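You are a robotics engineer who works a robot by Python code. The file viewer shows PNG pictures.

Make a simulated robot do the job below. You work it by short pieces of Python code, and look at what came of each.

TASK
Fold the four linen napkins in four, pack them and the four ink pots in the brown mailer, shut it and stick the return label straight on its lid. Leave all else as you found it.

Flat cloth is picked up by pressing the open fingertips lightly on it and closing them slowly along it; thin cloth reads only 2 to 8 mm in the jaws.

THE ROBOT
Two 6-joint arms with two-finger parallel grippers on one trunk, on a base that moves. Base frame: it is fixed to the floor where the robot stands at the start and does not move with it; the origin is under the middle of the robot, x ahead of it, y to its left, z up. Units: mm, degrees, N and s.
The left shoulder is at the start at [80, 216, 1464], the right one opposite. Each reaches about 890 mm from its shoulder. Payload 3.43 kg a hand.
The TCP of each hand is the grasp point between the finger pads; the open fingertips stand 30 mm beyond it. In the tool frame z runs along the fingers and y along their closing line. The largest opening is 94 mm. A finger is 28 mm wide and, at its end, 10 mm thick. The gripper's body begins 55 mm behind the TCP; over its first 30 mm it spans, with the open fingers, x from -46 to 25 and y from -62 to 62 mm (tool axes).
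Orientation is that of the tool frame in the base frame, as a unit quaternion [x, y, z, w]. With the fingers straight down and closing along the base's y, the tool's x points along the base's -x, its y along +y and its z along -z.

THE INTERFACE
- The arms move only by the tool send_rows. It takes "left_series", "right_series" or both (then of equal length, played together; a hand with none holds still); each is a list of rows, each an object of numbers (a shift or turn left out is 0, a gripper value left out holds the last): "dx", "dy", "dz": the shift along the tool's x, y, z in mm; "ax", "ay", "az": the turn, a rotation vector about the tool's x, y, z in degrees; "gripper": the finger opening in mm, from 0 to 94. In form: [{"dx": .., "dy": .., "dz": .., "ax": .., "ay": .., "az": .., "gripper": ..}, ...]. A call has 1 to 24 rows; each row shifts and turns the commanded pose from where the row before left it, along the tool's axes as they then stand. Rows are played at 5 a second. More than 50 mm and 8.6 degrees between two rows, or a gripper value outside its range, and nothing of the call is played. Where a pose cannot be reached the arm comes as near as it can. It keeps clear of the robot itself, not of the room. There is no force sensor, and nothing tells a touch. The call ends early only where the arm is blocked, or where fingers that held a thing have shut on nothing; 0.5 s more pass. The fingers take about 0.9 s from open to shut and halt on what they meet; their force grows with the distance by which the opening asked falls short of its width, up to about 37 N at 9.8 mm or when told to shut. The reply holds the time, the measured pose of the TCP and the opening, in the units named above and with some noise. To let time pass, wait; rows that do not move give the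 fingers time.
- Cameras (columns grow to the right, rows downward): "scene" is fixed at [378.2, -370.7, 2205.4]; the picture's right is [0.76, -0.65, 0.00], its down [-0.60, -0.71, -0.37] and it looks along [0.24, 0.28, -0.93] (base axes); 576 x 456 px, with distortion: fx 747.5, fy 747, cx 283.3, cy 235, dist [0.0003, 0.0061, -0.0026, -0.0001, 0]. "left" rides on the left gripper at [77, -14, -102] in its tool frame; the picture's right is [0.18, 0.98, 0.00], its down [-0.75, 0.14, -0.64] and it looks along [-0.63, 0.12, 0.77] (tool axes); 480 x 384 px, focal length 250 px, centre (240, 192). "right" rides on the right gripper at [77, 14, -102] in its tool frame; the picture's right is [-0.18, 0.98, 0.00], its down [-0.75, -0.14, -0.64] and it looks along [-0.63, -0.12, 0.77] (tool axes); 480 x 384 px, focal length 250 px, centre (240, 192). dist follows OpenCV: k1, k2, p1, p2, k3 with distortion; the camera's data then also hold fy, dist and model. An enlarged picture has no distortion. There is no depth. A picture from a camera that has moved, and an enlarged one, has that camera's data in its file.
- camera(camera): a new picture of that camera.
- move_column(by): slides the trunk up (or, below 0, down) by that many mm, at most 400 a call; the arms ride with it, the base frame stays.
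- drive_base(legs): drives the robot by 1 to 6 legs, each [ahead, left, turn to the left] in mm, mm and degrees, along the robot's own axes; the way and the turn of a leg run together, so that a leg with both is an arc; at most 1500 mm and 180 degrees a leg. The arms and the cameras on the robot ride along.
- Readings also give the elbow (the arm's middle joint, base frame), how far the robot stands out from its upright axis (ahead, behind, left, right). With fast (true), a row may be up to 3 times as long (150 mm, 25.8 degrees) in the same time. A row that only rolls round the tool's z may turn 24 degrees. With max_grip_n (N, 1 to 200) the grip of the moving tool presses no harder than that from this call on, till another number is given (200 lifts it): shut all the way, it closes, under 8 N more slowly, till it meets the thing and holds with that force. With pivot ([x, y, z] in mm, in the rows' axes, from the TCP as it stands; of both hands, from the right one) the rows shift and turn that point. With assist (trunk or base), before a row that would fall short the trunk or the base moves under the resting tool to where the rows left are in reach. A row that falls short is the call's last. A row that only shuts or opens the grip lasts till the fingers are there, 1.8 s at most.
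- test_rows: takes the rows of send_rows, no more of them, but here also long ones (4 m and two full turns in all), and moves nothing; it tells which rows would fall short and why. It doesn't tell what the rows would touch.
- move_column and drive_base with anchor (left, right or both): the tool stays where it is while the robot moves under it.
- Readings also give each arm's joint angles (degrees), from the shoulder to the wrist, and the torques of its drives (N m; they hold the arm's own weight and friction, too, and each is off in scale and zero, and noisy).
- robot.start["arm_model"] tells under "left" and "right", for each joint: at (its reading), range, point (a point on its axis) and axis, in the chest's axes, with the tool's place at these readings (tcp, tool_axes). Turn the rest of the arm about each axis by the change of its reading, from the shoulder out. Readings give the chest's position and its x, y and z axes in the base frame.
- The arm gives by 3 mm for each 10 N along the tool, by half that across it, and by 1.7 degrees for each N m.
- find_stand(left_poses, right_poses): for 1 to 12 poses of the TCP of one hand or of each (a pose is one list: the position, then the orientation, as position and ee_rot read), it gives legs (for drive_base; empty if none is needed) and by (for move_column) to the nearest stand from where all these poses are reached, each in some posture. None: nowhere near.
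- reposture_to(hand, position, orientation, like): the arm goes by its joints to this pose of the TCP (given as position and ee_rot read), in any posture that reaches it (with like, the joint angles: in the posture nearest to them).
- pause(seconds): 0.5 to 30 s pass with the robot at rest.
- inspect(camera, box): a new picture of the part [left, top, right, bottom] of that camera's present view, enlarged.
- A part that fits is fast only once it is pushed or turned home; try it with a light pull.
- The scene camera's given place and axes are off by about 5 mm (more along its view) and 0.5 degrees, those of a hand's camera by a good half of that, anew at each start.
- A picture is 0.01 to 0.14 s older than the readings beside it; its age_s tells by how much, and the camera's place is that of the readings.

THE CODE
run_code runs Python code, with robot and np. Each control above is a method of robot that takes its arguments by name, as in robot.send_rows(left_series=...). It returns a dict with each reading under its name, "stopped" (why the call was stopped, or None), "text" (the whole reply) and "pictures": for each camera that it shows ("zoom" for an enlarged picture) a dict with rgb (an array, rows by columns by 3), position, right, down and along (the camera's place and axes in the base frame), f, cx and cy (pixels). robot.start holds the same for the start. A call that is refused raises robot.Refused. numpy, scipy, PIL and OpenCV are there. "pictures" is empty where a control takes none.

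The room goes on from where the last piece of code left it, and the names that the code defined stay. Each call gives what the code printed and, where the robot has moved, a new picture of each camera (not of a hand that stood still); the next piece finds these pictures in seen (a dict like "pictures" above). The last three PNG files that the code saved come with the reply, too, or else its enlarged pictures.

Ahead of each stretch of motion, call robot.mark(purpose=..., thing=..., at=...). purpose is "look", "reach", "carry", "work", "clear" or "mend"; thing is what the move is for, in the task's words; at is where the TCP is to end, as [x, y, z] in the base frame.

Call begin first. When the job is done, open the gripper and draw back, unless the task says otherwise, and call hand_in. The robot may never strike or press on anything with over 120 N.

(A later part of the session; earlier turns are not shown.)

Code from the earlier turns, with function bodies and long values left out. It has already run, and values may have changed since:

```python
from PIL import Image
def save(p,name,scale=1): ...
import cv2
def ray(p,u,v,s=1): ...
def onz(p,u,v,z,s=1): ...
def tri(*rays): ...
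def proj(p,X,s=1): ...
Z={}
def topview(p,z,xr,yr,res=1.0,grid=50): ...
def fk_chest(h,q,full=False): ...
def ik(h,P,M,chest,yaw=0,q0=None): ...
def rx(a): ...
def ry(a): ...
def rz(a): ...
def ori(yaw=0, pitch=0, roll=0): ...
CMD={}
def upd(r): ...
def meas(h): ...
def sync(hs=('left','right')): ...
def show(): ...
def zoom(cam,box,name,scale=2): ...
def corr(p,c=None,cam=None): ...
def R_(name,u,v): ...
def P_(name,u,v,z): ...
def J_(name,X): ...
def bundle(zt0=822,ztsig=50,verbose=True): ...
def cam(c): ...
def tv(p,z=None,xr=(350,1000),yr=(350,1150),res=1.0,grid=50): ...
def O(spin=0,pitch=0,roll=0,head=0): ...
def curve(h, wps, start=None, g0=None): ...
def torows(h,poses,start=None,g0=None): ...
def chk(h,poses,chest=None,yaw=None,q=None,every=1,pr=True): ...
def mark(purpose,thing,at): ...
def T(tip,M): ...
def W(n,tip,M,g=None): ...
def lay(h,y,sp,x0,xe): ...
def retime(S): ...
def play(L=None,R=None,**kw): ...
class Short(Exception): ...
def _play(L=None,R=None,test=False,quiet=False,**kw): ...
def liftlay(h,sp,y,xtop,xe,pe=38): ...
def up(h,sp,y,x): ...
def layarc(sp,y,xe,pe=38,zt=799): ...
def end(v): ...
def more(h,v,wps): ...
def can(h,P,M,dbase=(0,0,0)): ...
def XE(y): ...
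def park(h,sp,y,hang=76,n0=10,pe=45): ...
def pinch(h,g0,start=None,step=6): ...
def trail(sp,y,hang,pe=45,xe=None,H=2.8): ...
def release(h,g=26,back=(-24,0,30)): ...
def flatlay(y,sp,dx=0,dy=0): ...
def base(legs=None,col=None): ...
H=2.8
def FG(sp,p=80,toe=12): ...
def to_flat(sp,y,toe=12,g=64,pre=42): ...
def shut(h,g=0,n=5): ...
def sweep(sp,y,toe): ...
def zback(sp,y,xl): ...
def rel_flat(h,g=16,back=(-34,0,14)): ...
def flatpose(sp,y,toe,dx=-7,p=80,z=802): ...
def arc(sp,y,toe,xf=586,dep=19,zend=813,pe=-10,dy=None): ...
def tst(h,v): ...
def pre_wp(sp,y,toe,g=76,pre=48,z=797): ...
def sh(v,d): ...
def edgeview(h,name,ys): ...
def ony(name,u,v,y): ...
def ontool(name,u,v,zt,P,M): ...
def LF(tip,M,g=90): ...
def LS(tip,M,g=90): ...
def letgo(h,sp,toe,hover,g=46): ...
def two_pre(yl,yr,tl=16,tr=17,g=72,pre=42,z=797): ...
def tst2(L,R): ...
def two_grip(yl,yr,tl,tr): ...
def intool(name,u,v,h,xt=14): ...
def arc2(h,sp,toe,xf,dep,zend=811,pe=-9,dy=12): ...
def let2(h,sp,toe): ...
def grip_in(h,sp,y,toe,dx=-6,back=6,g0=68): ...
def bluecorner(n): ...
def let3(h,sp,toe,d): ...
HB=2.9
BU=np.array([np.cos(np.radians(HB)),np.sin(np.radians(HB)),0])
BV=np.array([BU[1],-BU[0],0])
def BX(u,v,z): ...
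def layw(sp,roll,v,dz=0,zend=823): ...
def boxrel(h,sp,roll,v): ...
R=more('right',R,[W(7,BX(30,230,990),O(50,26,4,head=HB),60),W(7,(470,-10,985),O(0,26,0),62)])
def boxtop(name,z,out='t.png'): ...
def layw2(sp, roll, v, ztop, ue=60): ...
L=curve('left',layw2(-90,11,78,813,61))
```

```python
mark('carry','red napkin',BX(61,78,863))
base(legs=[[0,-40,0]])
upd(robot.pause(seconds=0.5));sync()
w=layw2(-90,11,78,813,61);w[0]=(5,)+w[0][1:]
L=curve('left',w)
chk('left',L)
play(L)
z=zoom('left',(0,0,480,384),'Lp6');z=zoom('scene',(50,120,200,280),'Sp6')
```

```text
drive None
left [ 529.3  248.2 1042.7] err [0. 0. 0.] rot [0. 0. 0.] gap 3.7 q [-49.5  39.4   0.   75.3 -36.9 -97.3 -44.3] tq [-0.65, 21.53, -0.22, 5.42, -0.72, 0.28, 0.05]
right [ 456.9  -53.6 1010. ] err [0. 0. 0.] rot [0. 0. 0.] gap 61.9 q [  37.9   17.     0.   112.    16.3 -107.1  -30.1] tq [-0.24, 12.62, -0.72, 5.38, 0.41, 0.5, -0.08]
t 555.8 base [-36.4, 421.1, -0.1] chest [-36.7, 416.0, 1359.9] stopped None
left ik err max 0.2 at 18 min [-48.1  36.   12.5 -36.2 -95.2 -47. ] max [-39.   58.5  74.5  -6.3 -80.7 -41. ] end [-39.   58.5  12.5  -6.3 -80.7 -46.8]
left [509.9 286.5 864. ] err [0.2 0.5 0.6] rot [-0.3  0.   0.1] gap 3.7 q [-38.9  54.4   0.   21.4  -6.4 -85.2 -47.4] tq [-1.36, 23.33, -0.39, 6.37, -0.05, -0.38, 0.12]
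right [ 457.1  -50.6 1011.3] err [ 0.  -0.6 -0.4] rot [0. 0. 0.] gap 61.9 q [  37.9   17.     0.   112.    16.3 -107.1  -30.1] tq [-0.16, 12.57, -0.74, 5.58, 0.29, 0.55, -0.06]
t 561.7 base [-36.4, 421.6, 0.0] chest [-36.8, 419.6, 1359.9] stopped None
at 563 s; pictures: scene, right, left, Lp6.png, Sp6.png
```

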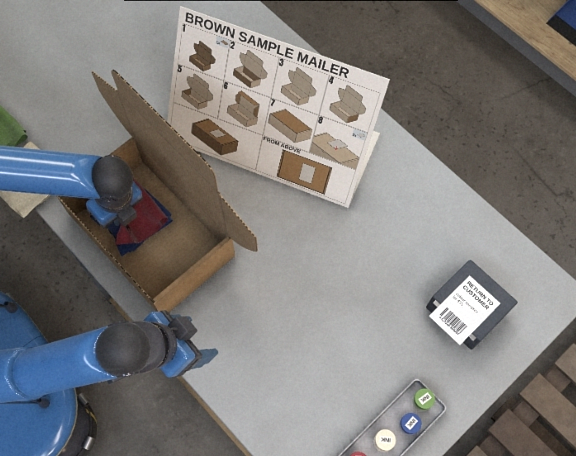

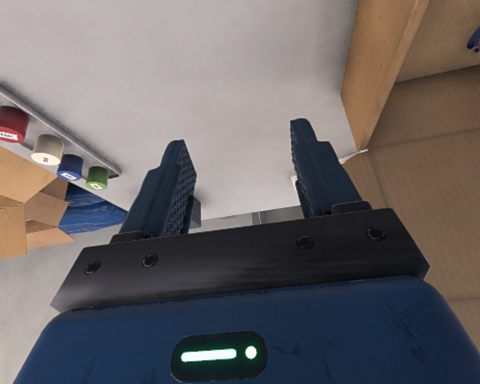

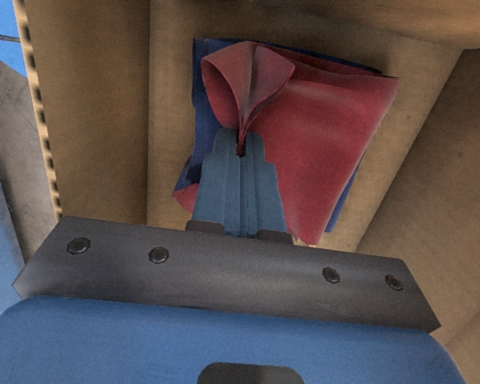

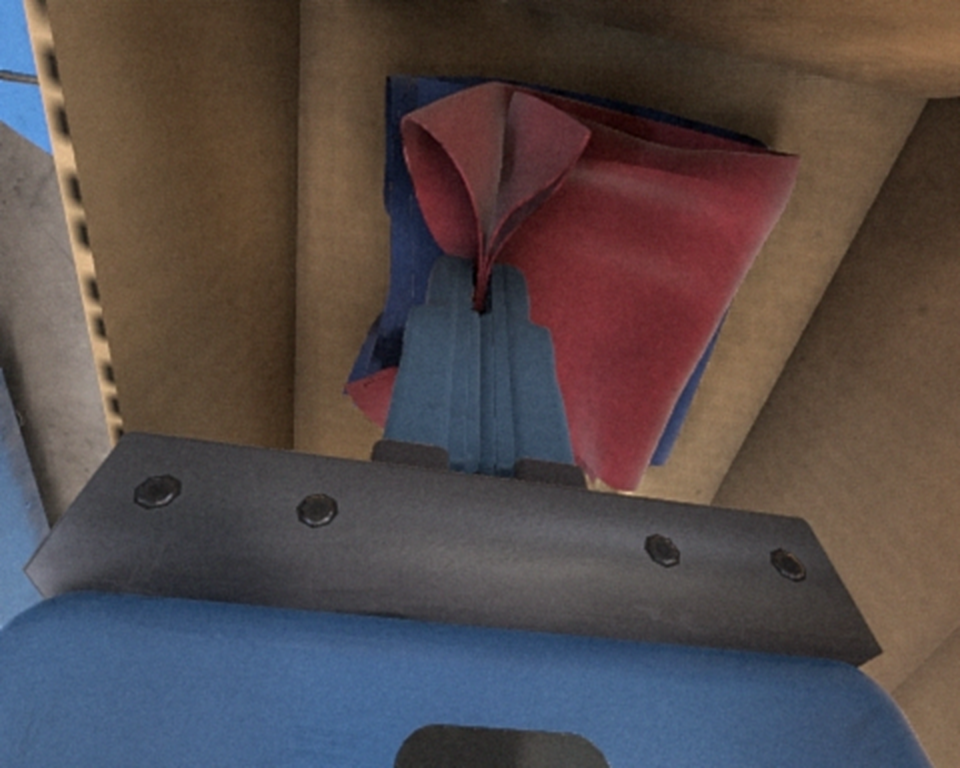

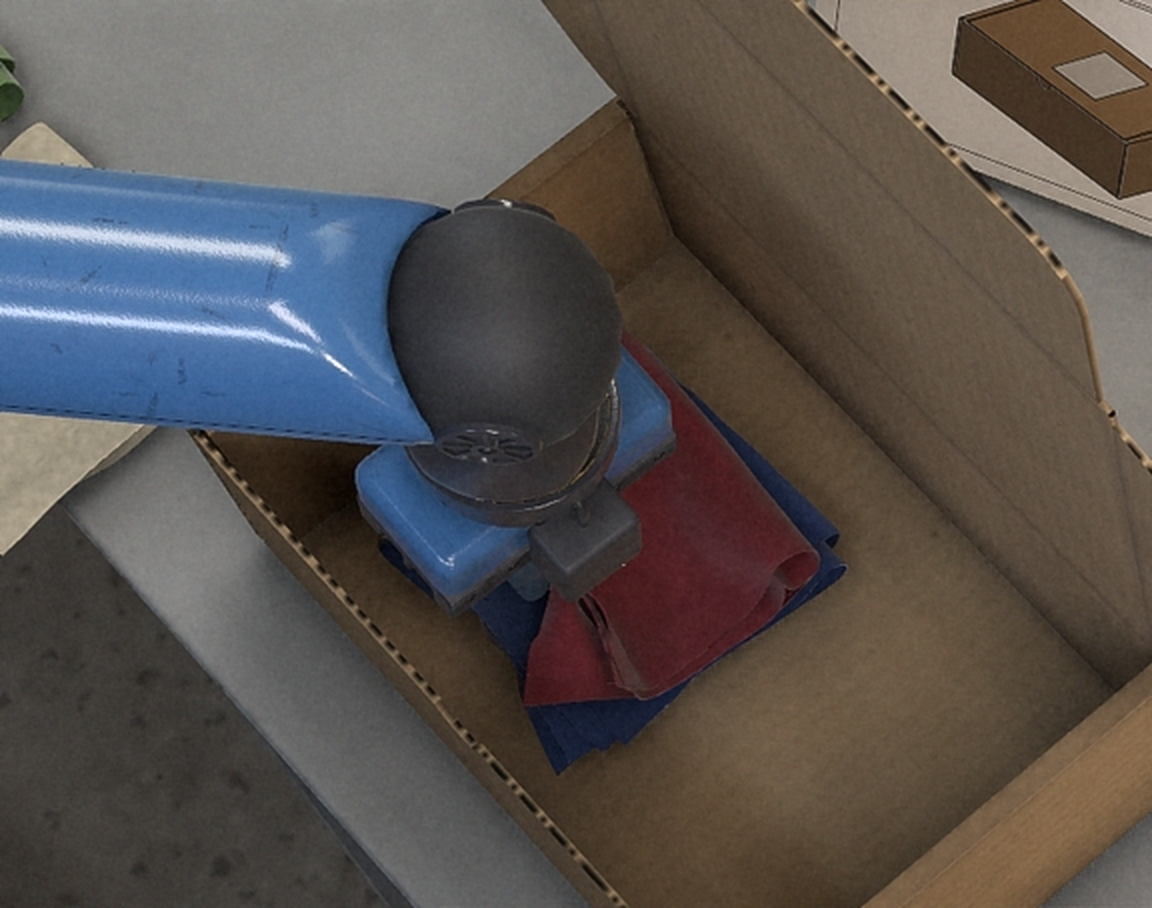

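```python
show()
```

```text
left [509.9 286.5 864. ] err [0.2 0.5 0.6] rot [-0.3  0.   0.1] gap 3.7 q [-38.9  54.4   0.   21.4  -6.4 -85.2 -47.4] tq [-1.36, 23.33, -0.39, 6.37, -0.05, -0.38, 0.12]
right [ 457.1  -50.6 1011.3] err [ 0.  -0.6 -0.4] rot [0. 0. 0.] gap 61.9 q [  37.9   17.     0.   112.    16.3 -107.1  -30.1] tq [-0.16, 12.57, -0.74, 5.58, 0.29, 0.55, -0.06]
t 561.7 base [-36.4, 421.6, 0.0] chest [-36.8, 419.6, 1359.9] stopped None
at 563 s; pictures: none, as the robot has not moved
```

```python
v=boxrel('left',-90,11,78)
chk('left',v);print(tst('left',v))
mark('clear','red napkin',end(v)[0])
play(L=v);show()
zoom('scene',(130,90,330,250),'s')
```

```text
left ik err max 0.0 at 5 min [ -43.7   36.6   16.   -15.3 -105.8  -47.7] max [-39.   56.9  74.5  -6.2 -82.6 -47.1] end [ -43.7   36.6   74.5  -15.3 -105.8  -47.4]
every row is in reach
left [492.  276.9 975. ] err [-0.4 -0.5  1.1] rot [-0.  -0.1  0.3] gap 48.6 q [ -43.6   36.5    0.    74.9  -15.3 -106.   -47.8] tq [-0.66, 20.47, -0.55, 5.28, -0.27, 0.03, -0.06]
right [ 456.8  -50.7 1011.4] err [-0.3 -0.7 -0.3] rot [0. 0. 0.] gap 61.9 q [  37.9   17.     0.   112.    16.3 -107.1  -30.1] tq [-0.13, 12.17, -0.71, 5.68, 0.28, 0.55, -0.07]
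t 566.9 base [-36.4, 421.6, 0.0] chest [-37.2, 419.5, 1359.9] stopped None
left [492.  276.9 975. ] err [-0.4 -0.5  1.1] rot [-0.  -0.1  0.3] gap 48.6 q [ -43.6   36.5    0.    74.9  -15.3 -106.   -47.8] tq [-0.66, 20.47, -0.55, 5.28, -0.27, 0.03, -0.06]
right [ 456.8  -50.7 1011.4] err [-0.3 -0.7 -0.3] rot [0. 0. 0.] gap 61.9 q [  37.9   17.     0.   112.    16.3 -107.1  -30.1] tq [-0.13, 12.17, -0.71, 5.68, 0.28, 0.55, -0.07]
t 566.9 base [-36.4, 421.6, 0.0] chest [-37.2, 419.5, 1359.9] stopped None
at 567 s; pictures: scene, left, s.png
```

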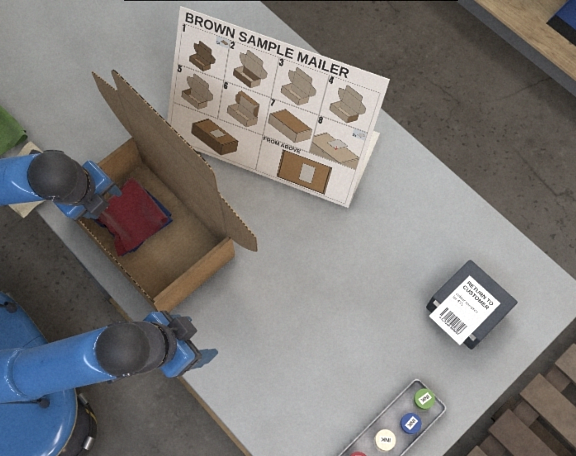

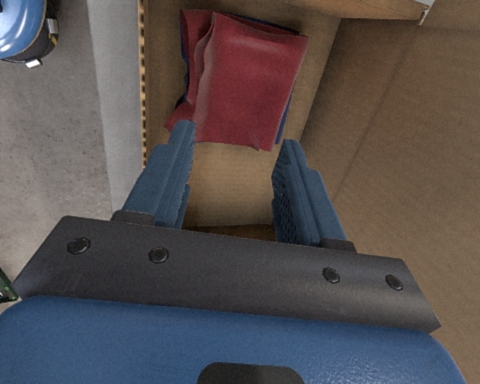

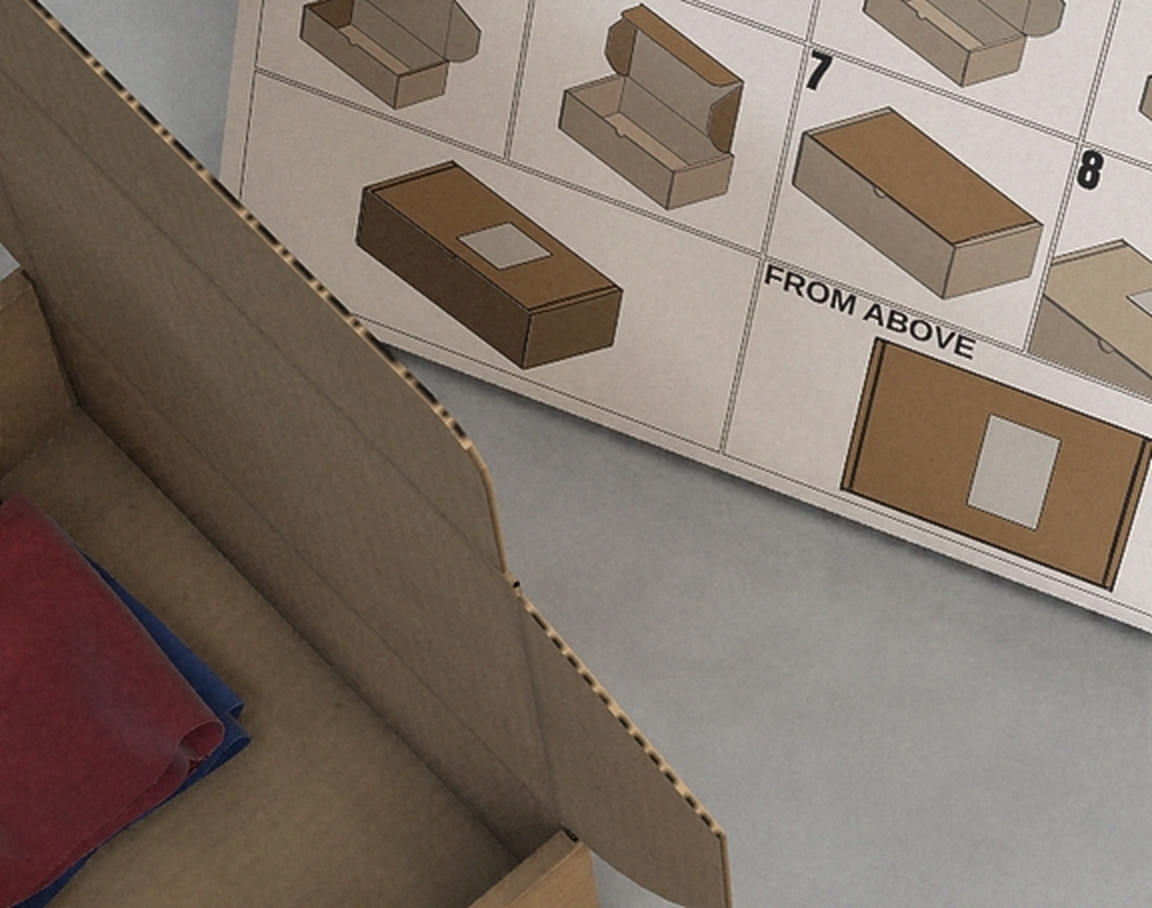

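```python
zoom('left',(140,0,340,170),'a')
zoom('scene',(80,160,200,270),'b')
boxtop('a',812)
```

```text
at 567 s; pictures: a.png, b.png, t.png
```

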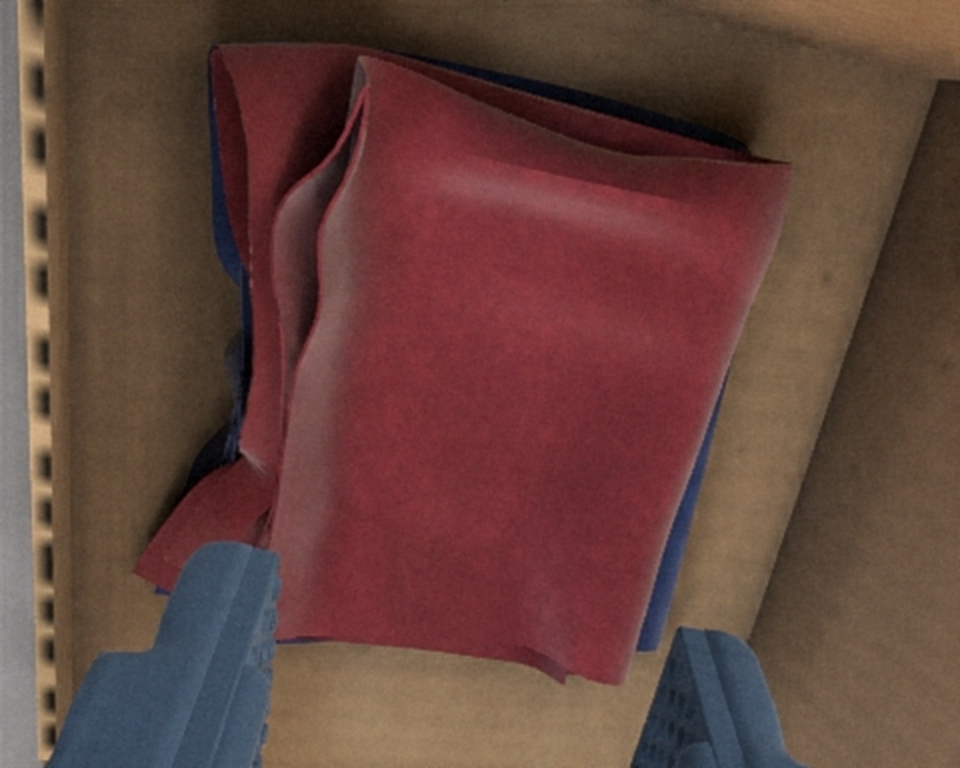

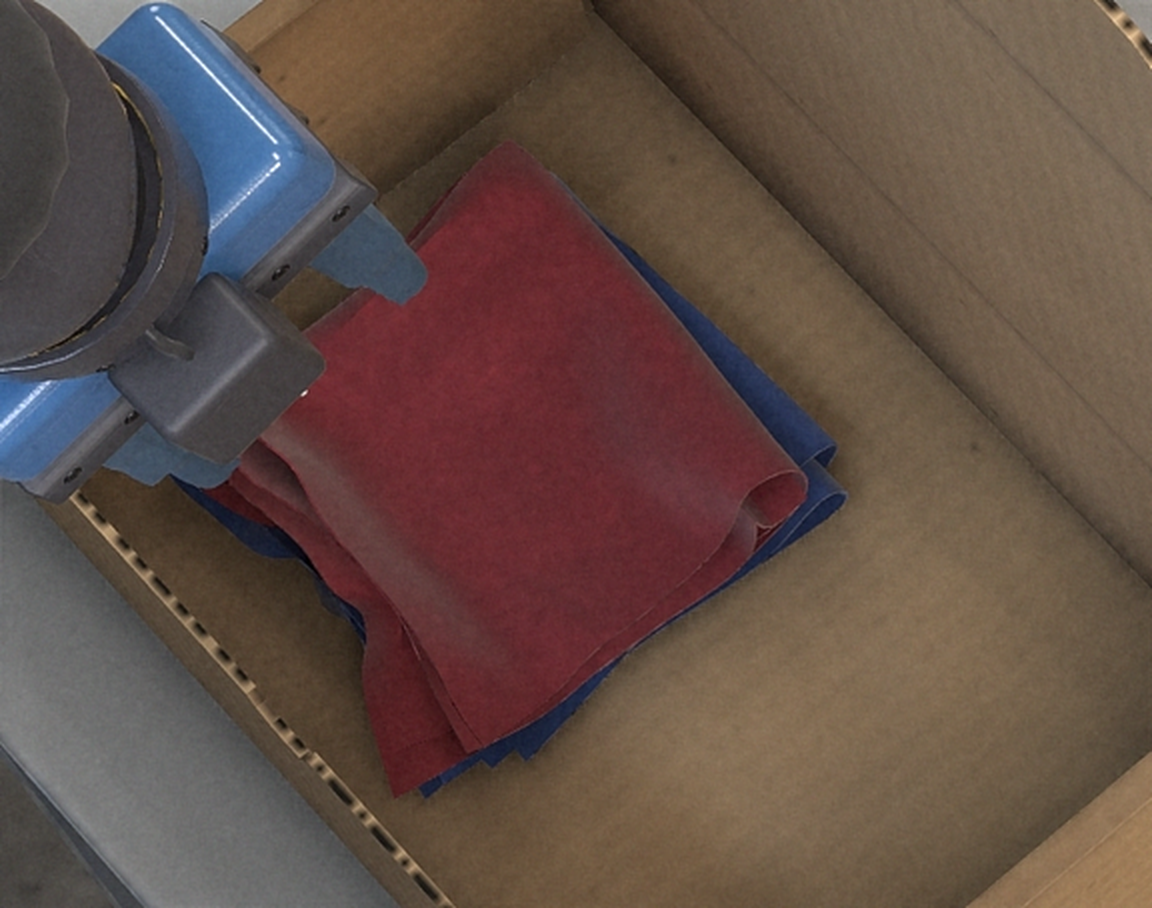

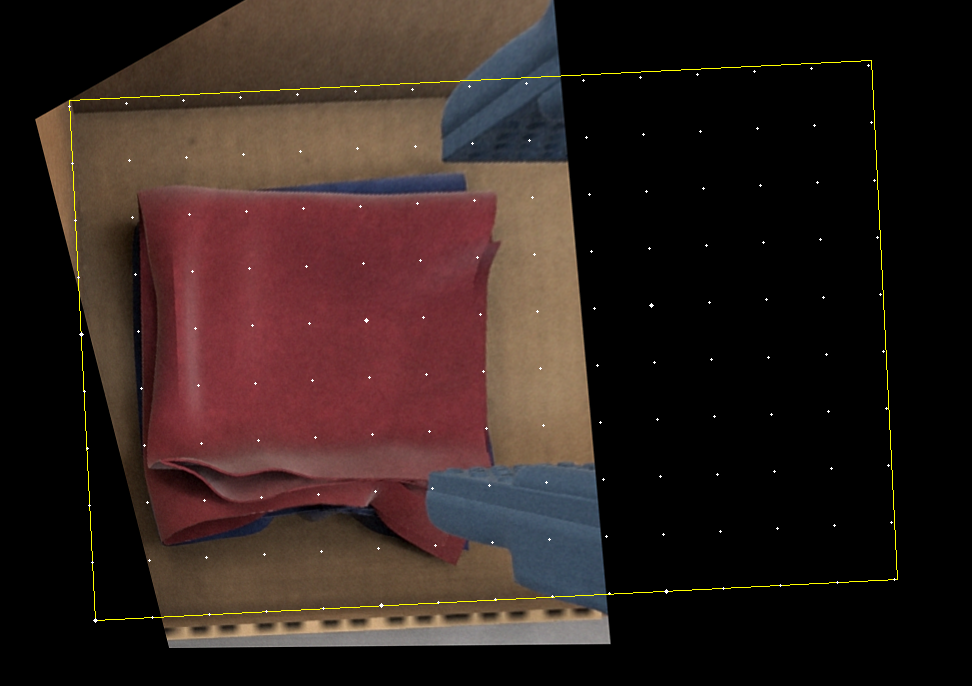

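```python
ca=np.array([(368,90),(355,165),(320,235),(320,300),(295,385),(280,520),(275,620)],float)
cb=[(262,440),(300,478),(330,530),(370,575),(405,625),(420,680),(470,752)]
def toB(p): d=np.array(p)-BX(0,0,0); return np.array([d@np.r_[BU[:2],0],d@np.r_[BV[:2],0],p[2]]).round(1)
cad=np.concatenate([np.linspace(ca[i],ca[i+1],30) for i in range(len(ca)-1)])
for q in cb:
    best=None
    for z in np.arange(805,860,.5):
        p=P_('b',*q,z) if True else None
        uv=J_('a',np.array([p]))[0]
        d=np.linalg.norm(cad-uv,axis=1).min()
        if best is None or d<best[0]: best=(d,toB(p))
    print(q,best)
```

```text
(262, 440) (np.float64(0.6524319589415902), array([ 44.7,  50.4, 835. ]))
(300, 478) (np.float64(0.5118910310017925), array([ 45.3,  64.6, 835. ]))
(330, 530) (np.float64(0.4536572782530101), array([ 41.5,  83.4, 841.5]))
(370, 575) (np.float64(0.11859568501166218), array([ 41.4,  98.5, 840. ]))
(405, 625) (np.float64(10.126856112326914), array([ 38.4, 119.6, 851.5]))
(420, 680) (np.float64(41.526332986798046), array([ 36.5, 113.9, 808. ]))
(470, 752) (np.float64(54.91003958773293), array([ 34. , 135.7, 805. ]))
at 567 s; pictures: none, as the robot has not moved
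```

```python
for pb,pa in [((512,143),(790,165)),((803,478),(625,683)),((833,447),(655,650)),((393,795),(137,572)),((757,527),(566,683))]:
    X,e=tri(R_('b',*pb),R_('a',*pa));print(toB(X),e.round(1))
```

```text
[141.8  22.8 823.8] [0.3 0.3]
[137.3 142.1 822.5] [0.5 0.5]
[149.4 136.4 812. ] [0. 0.]
[ 14.  130.4 801.8] [0.4 0.4]
[121.2 143.8 821. ] [0.6 0.6]
at 567 s; pictures: none, as the robot has not moved
```

```python
yg=642
v=curve('left',[W(4,(440,440,955),O(-90,14,5,head=H),52)]+pre_wp(-90,yg,-11,g=72,pre=42,z=799))
v[:]=v
Q,E=chk('left',v);print(tst('left',v))
for (p,m,g),q in zip(v,Q): print((p+30*m[:,2]).round(),q.round(),round(g))
w=grip_in('left',-90,yg,-11,dx=-6,back=3)
zoom('scene',(0,90,100,230),'s')
```

```text
left ik err max 9.2 at 3 min [ -41.8  -38.2   85.3 -100.2 -115.   -82.6] max [ -4.4  31.2 127.   -7.9 -37.9  25.7] end [ -33.3  -33.7   94.5 -100.2  -46.9   25.7]
left hand would fall short: row 3, 4, 5 (row 3: joint 5 at its end (1 is at the shoulder); short by 12.0 mm and 0.0 degrees; another posture of the arm reaches the last pose; with assist the robot looks for a place from which the 
[486. 317. 951.] [ -42.   31.    0.   85.  -15. -110.  -51.] 50
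[471. 356. 954.] [ -39.   26.    0.   95.  -15. -114.  -54.] 51
[456. 397. 955.] [ -36.   20.    0.  104.  -15. -115.  -57.] 52
[440. 440. 955.] [ -33.   14.    0.  113.  -14. -115.  -61.] 52
[423. 497. 940.] [ -27.    7.    0.  120.  -14. -114.  -66.] 52
[405. 563. 907.] [ -18.   -4.    0.  125.  -12. -105.  -73.] 53
[388. 619. 872.] [ -9. -13.   0. 126.  -9. -93. -79.] 54
[373. 642. 852.] [ -4. -18.   0. 126.  -8. -85. -83.] 54
[363. 642. 848.] [ -7. -24.   0. 127. -11. -73. -78.] 57
[353. 642. 846.] [-10. -30.   0. 127. -16. -62. -72.] 59
[345. 642. 845.] [-13. -34.   0. 126. -25. -52. -62.] 62
[341. 642. 842.] [-18. -37.   0. 122. -37. -44. -47.] 65
[340. 642. 836.] [-22. -38.   0. 118. -52. -39. -30.] 67
[339. 642. 826.] [-26. -38.   0. 111. -70. -38. -10.] 68
[339. 642. 813.] [-30. -36.   0. 104. -87. -41.  10.] 70
[339. 642. 799.] [ -33.  -34.    0.   95. -100.  -47.   26.] 72
at 567 s; pictures: scene, s.png
```

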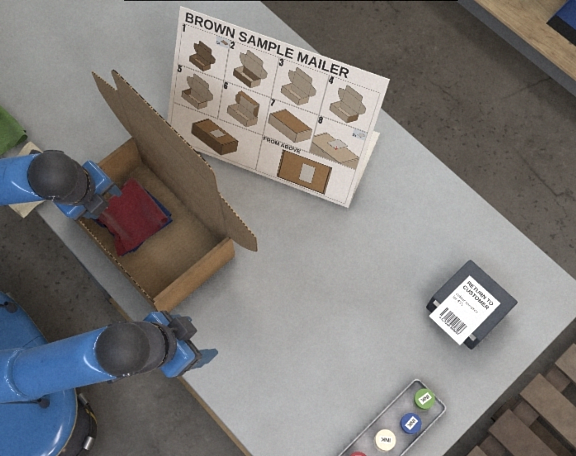

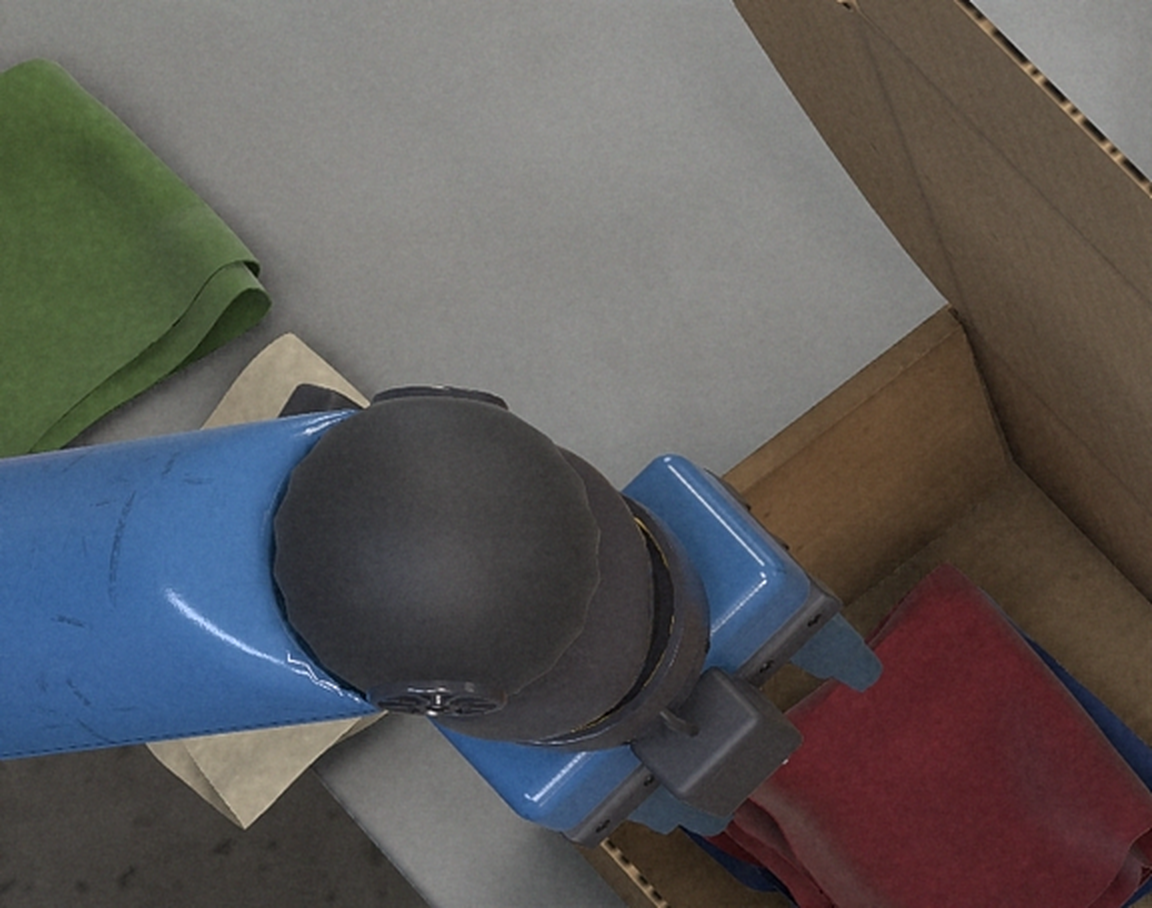

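```python
v=curve('left',[W(4,(445,440,952),O(-90,22,5,head=H),54)]+pre_wp(-90,yg,-11,g=72,pre=42,z=799))
Q,E=chk('left',v);t=tst('left',v);print(t)
assert 'every row' in t
mark('reach','green napkin',T((XE(yg)-6,yg,801),FG(-90,80,-11)))
play(L=v)
edgeview('left','a',[yg-30,yg,yg+30])
```

```text
left ik err max 0.0 at 1 min [ -42.3  -38.2   86.1 -100.2 -110.9  -82.6] max [ -4.4  30.2 127.   -7.9 -37.9  25.7] end [ -33.3  -33.7   94.5 -100.2  -46.9   25.7]
every row is in reach
left [312.1 634.9 806. ] err [1.1 0.  0.4] rot [-0.1 -0.3  0.2] gap 71.7 q [ -32.6  -33.8    0.    94.6 -101.   -46.    26. ] tq [-1.16, -1.72, -0.58, 5.25, -0.57, -0.68, -0.09]
right [ 457.2  -50.5 1011.4] err [ 0.1 -0.5 -0.3] rot [0. 0. 0.] gap 61.9 q [  37.9   17.     0.   112.    16.3 -107.1  -30.1] tq [-0.17, 12.09, -0.7, 5.4, 0.27, 0.61, -0.08]
t 571.0 base [-36.3, 421.6, 0.0] chest [-36.7, 419.6, 1360.0] stopped None
at 571 s; pictures: scene, left, a.png
```

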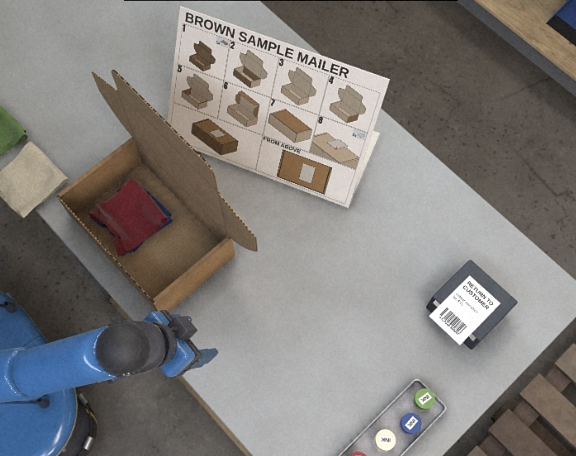

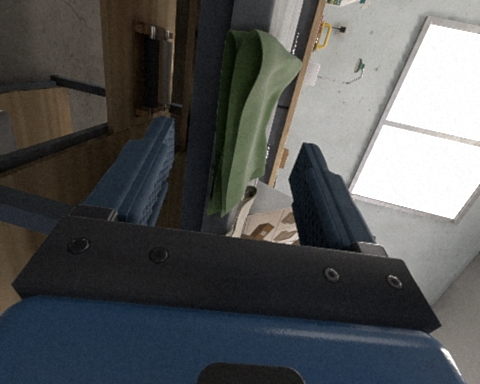

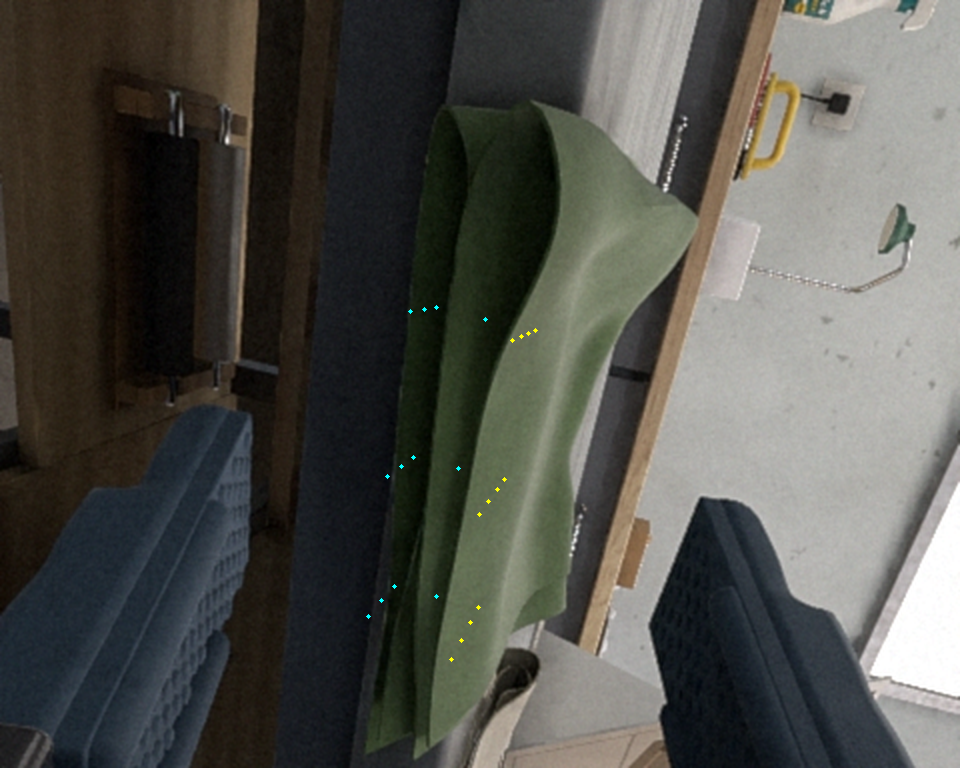

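```python
v=grip_in('left',-90,yg,-11,dx=-6,back=3)
play(L=v)
zoom('left',(110,0,370,220),'a')
```

```text
left [344.5 635.1 807. ] err [0.8 0.2 0.9] rot [-0.2  0.1 -0.2] gap 3.7 q [ -24.9  -29.3    0.    90.7 -109.5  -41.2   31.1] tq [-0.61, 0.04, -0.72, 4.86, -0.57, -0.6, -0.03]
right [ 457.   -50.6 1011.4] err [-0.1 -0.6 -0.3] rot [0. 0. 0.] gap 61.9 q [  37.9   17.     0.   112.    16.3 -107.1  -30.1] tq [-0.09, 12.39, -0.71, 5.6, 0.29, 0.55, -0.06]
t 574.9 base [-36.4, 421.6, 0.0] chest [-37.0, 419.6, 1359.9] stopped None
at 575 s; pictures: scene, left, a.png
```

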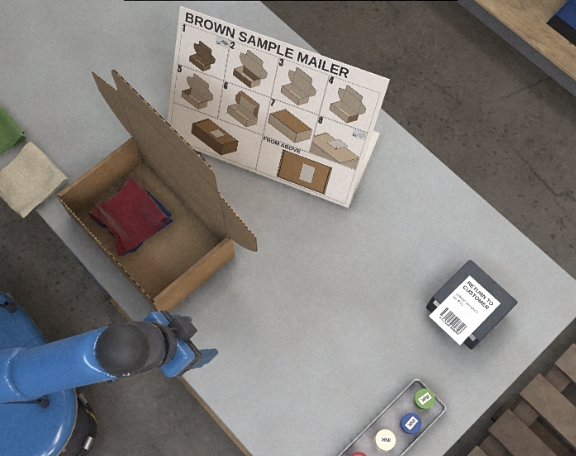

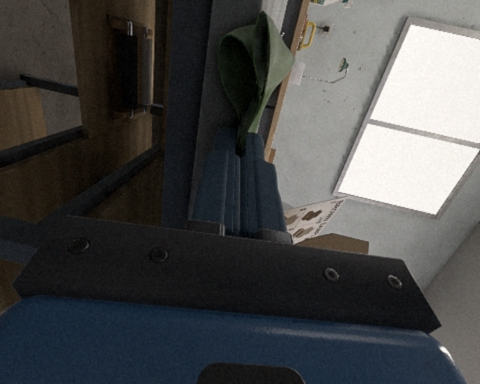

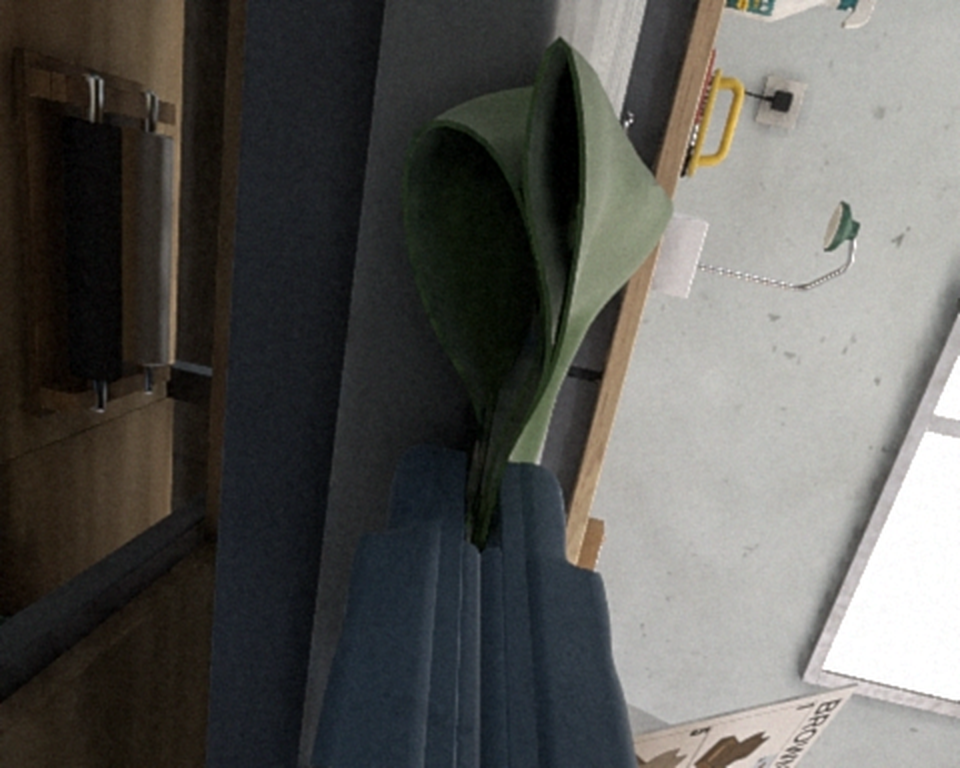

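```python
xe=XE(yg);r_=11
v=curve('left',[W(2,(xe-9,yg,824),O(-90,77,r_,head=H)),W(3,(xe+18,yg,890),O(-90,62,r_,head=H)),W(4,(xe+62,yg-12,965),O(-90,48,r_,head=H)),W(4,(495,500,1022),O(-90,42,r_,head=H)),W(5,BX(100,74,1028),O(-90,38,r_,head=HB))])
Q,E=chk('left',v);t=tst('left',v);print(t)
assert 'every row' in t
mark('carry','green napkin',T(BX(58,78,845),O(-90,-3,11,head=HB)))
play(L=v)
zoom('left',(110,0,370,220),'a');zoom('scene',(70,110,230,280),'b')
```

```text
left ik err max 0.0 at 6 min [ -46.9  -33.3   84.4 -104.5 -101.9  -71.8] max [-14.2  35.2 133.5 -24.1 -35.4  25.3] end [-46.9  35.2  84.4 -36.4 -99.8 -49.2]
every row is in reach
left [ 528.2  290.6 1051.9] err [-0.6 -0.4  0.7] rot [-0.3 -0.   0.1] gap 3.7 q [-47.   35.    0.   84.7 -36.6 -99.8 -49.3] tq [-0.06, 19.68, -0.35, 6.16, -0.43, 0.49, -0.02]
right [ 456.9  -50.1 1011.6] err [-0.2 -0.1 -0.1] rot [0. 0. 0.] gap 61.9 q [  37.9   17.     0.   112.    16.3 -107.1  -30.1] tq [0.02, 12.79, -0.82, 5.49, 0.29, 0.55, -0.07]
t 579.1 base [-36.4, 421.6, 0.0] chest [-37.1, 420.2, 1359.9] stopped None
at 579 s; pictures: scene, left, a.png, b.png
```

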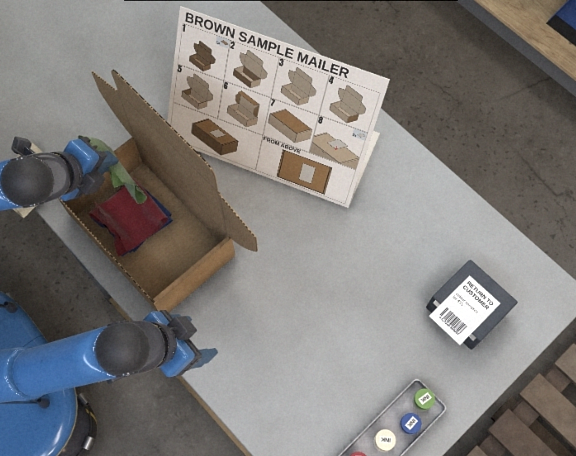

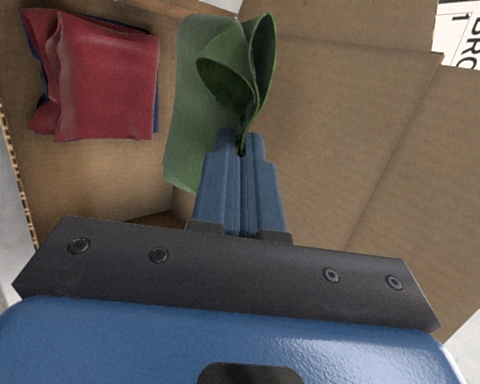

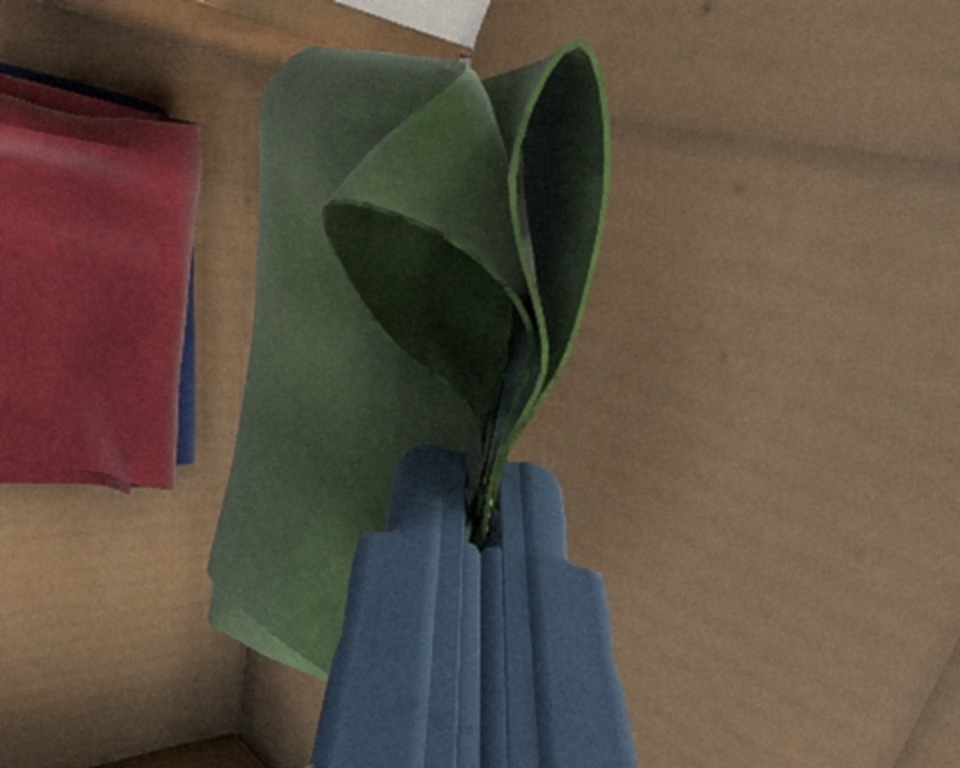

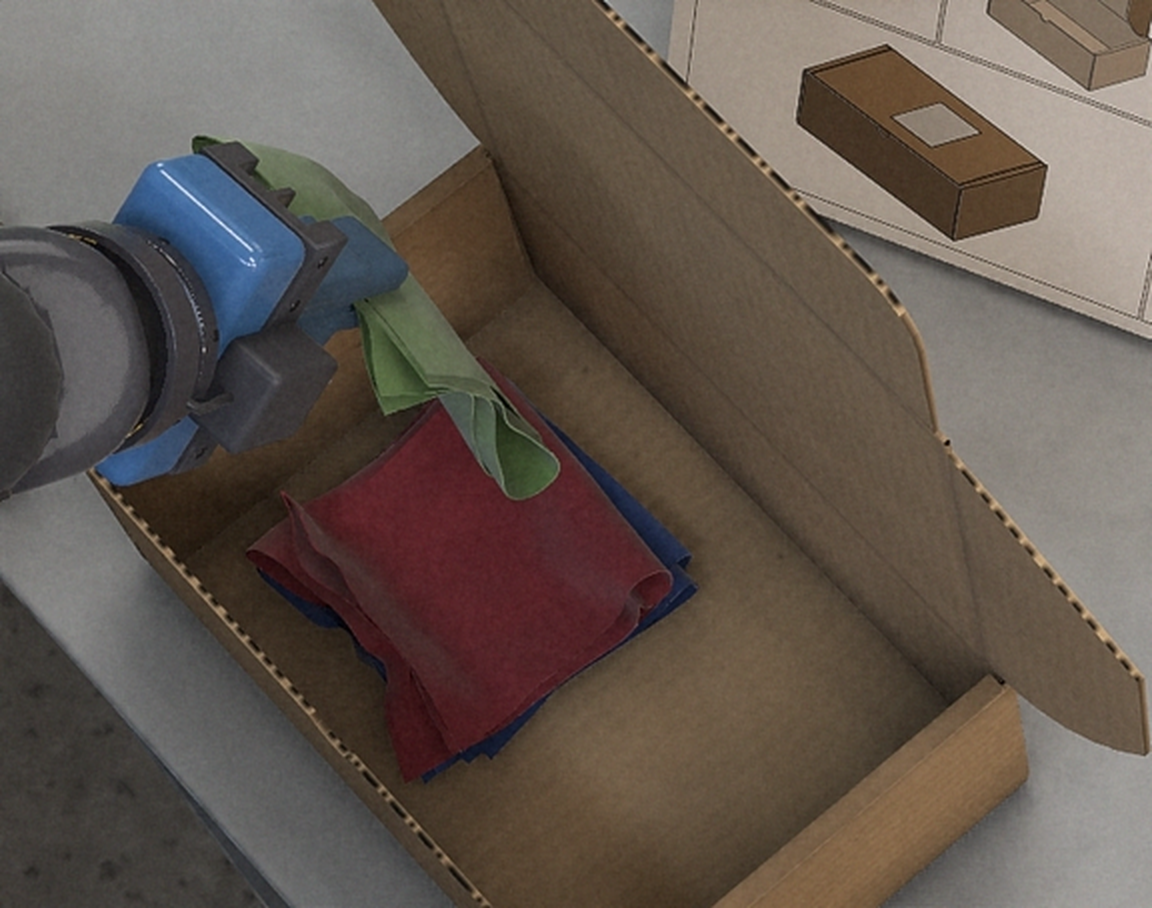

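```python
def layw3(sp,roll,v,ztop,ue,dz=6):
    pts=[(4,ue+79,ztop+142,38),(3,ue+80,ztop+99,33),(3,ue+63,ztop+79,24),(3,ue+37,ztop+54,11),(3,ue+13,ztop+30,1),(2,ue,ztop+21-dz,-3)]
    return [W(n,BX(u,v,z),O(sp,p,roll,head=HB)) for n,u,z,p in pts]
for pb,pa in [((195,140),(578,42)),((385,412),(0,0))][:1]:
    X,e=tri(R_('b',*pb),R_('a',*pa));print(toB(X),e.round(1))
X,e=tri(R_('b',520,497),R_('a',212,615));print(toB(X),e.round(1))
v=curve('left',layw3(-90,11,79,821,55))
Q,E=chk('left',v);t=tst('left',v);print(t)
```

```text
[  84.2    8.5 1046.7] [0.6 0.6]
[ 98.3 132.8 938.6] [0.3 0.3]
left ik err max 0.0 at 12 min [-46.1  35.7  24.8 -35.8 -96.3 -47.6] max [-39.5  52.8  80.2  -6.1 -84.7 -41.6] end [-39.5  52.8  24.8  -6.1 -87.3 -47.1]
every row is in reach
at 579 s; pictures: scene
```

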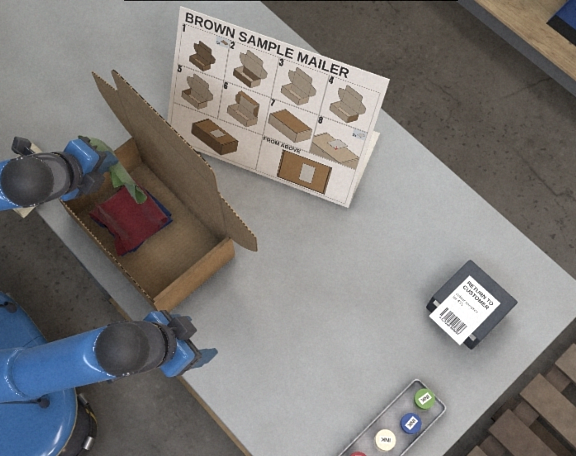

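```python
v=curve('left',layw3(-90,11,83,821,55))
t=tst('left',v);assert 'every row' in t,t
play(L=v)
zoom('left',(110,0,370,220),'a');zoom('scene',(70,150,200,270),'b')
```

```text
left [504.4 280.  865.8] err [ 0.4 -0.7  0.4] rot [-0.3  0.2 -0.1] gap 3.7 q [-39.7  54.2   0.   22.1  -6.4 -86.  -46.5] tq [-1.39, 22.79, -0.44, 5.75, -0.01, -0.33, 0.05]
right [ 457.1  -50.7 1011.2] err [ 0.  -0.7 -0.5] rot [0. 0. 0.] gap 61.9 q [  37.9   17.     0.   112.    16.3 -107.1  -30.1] tq [-0.11, 12.39, -0.74, 5.34, 0.3, 0.52, -0.08]
t 583.2 base [-36.4, 421.6, 0.0] chest [-36.8, 419.3, 1359.9] stopped None
at 584 s; pictures: scene, left, a.png, b.png
```

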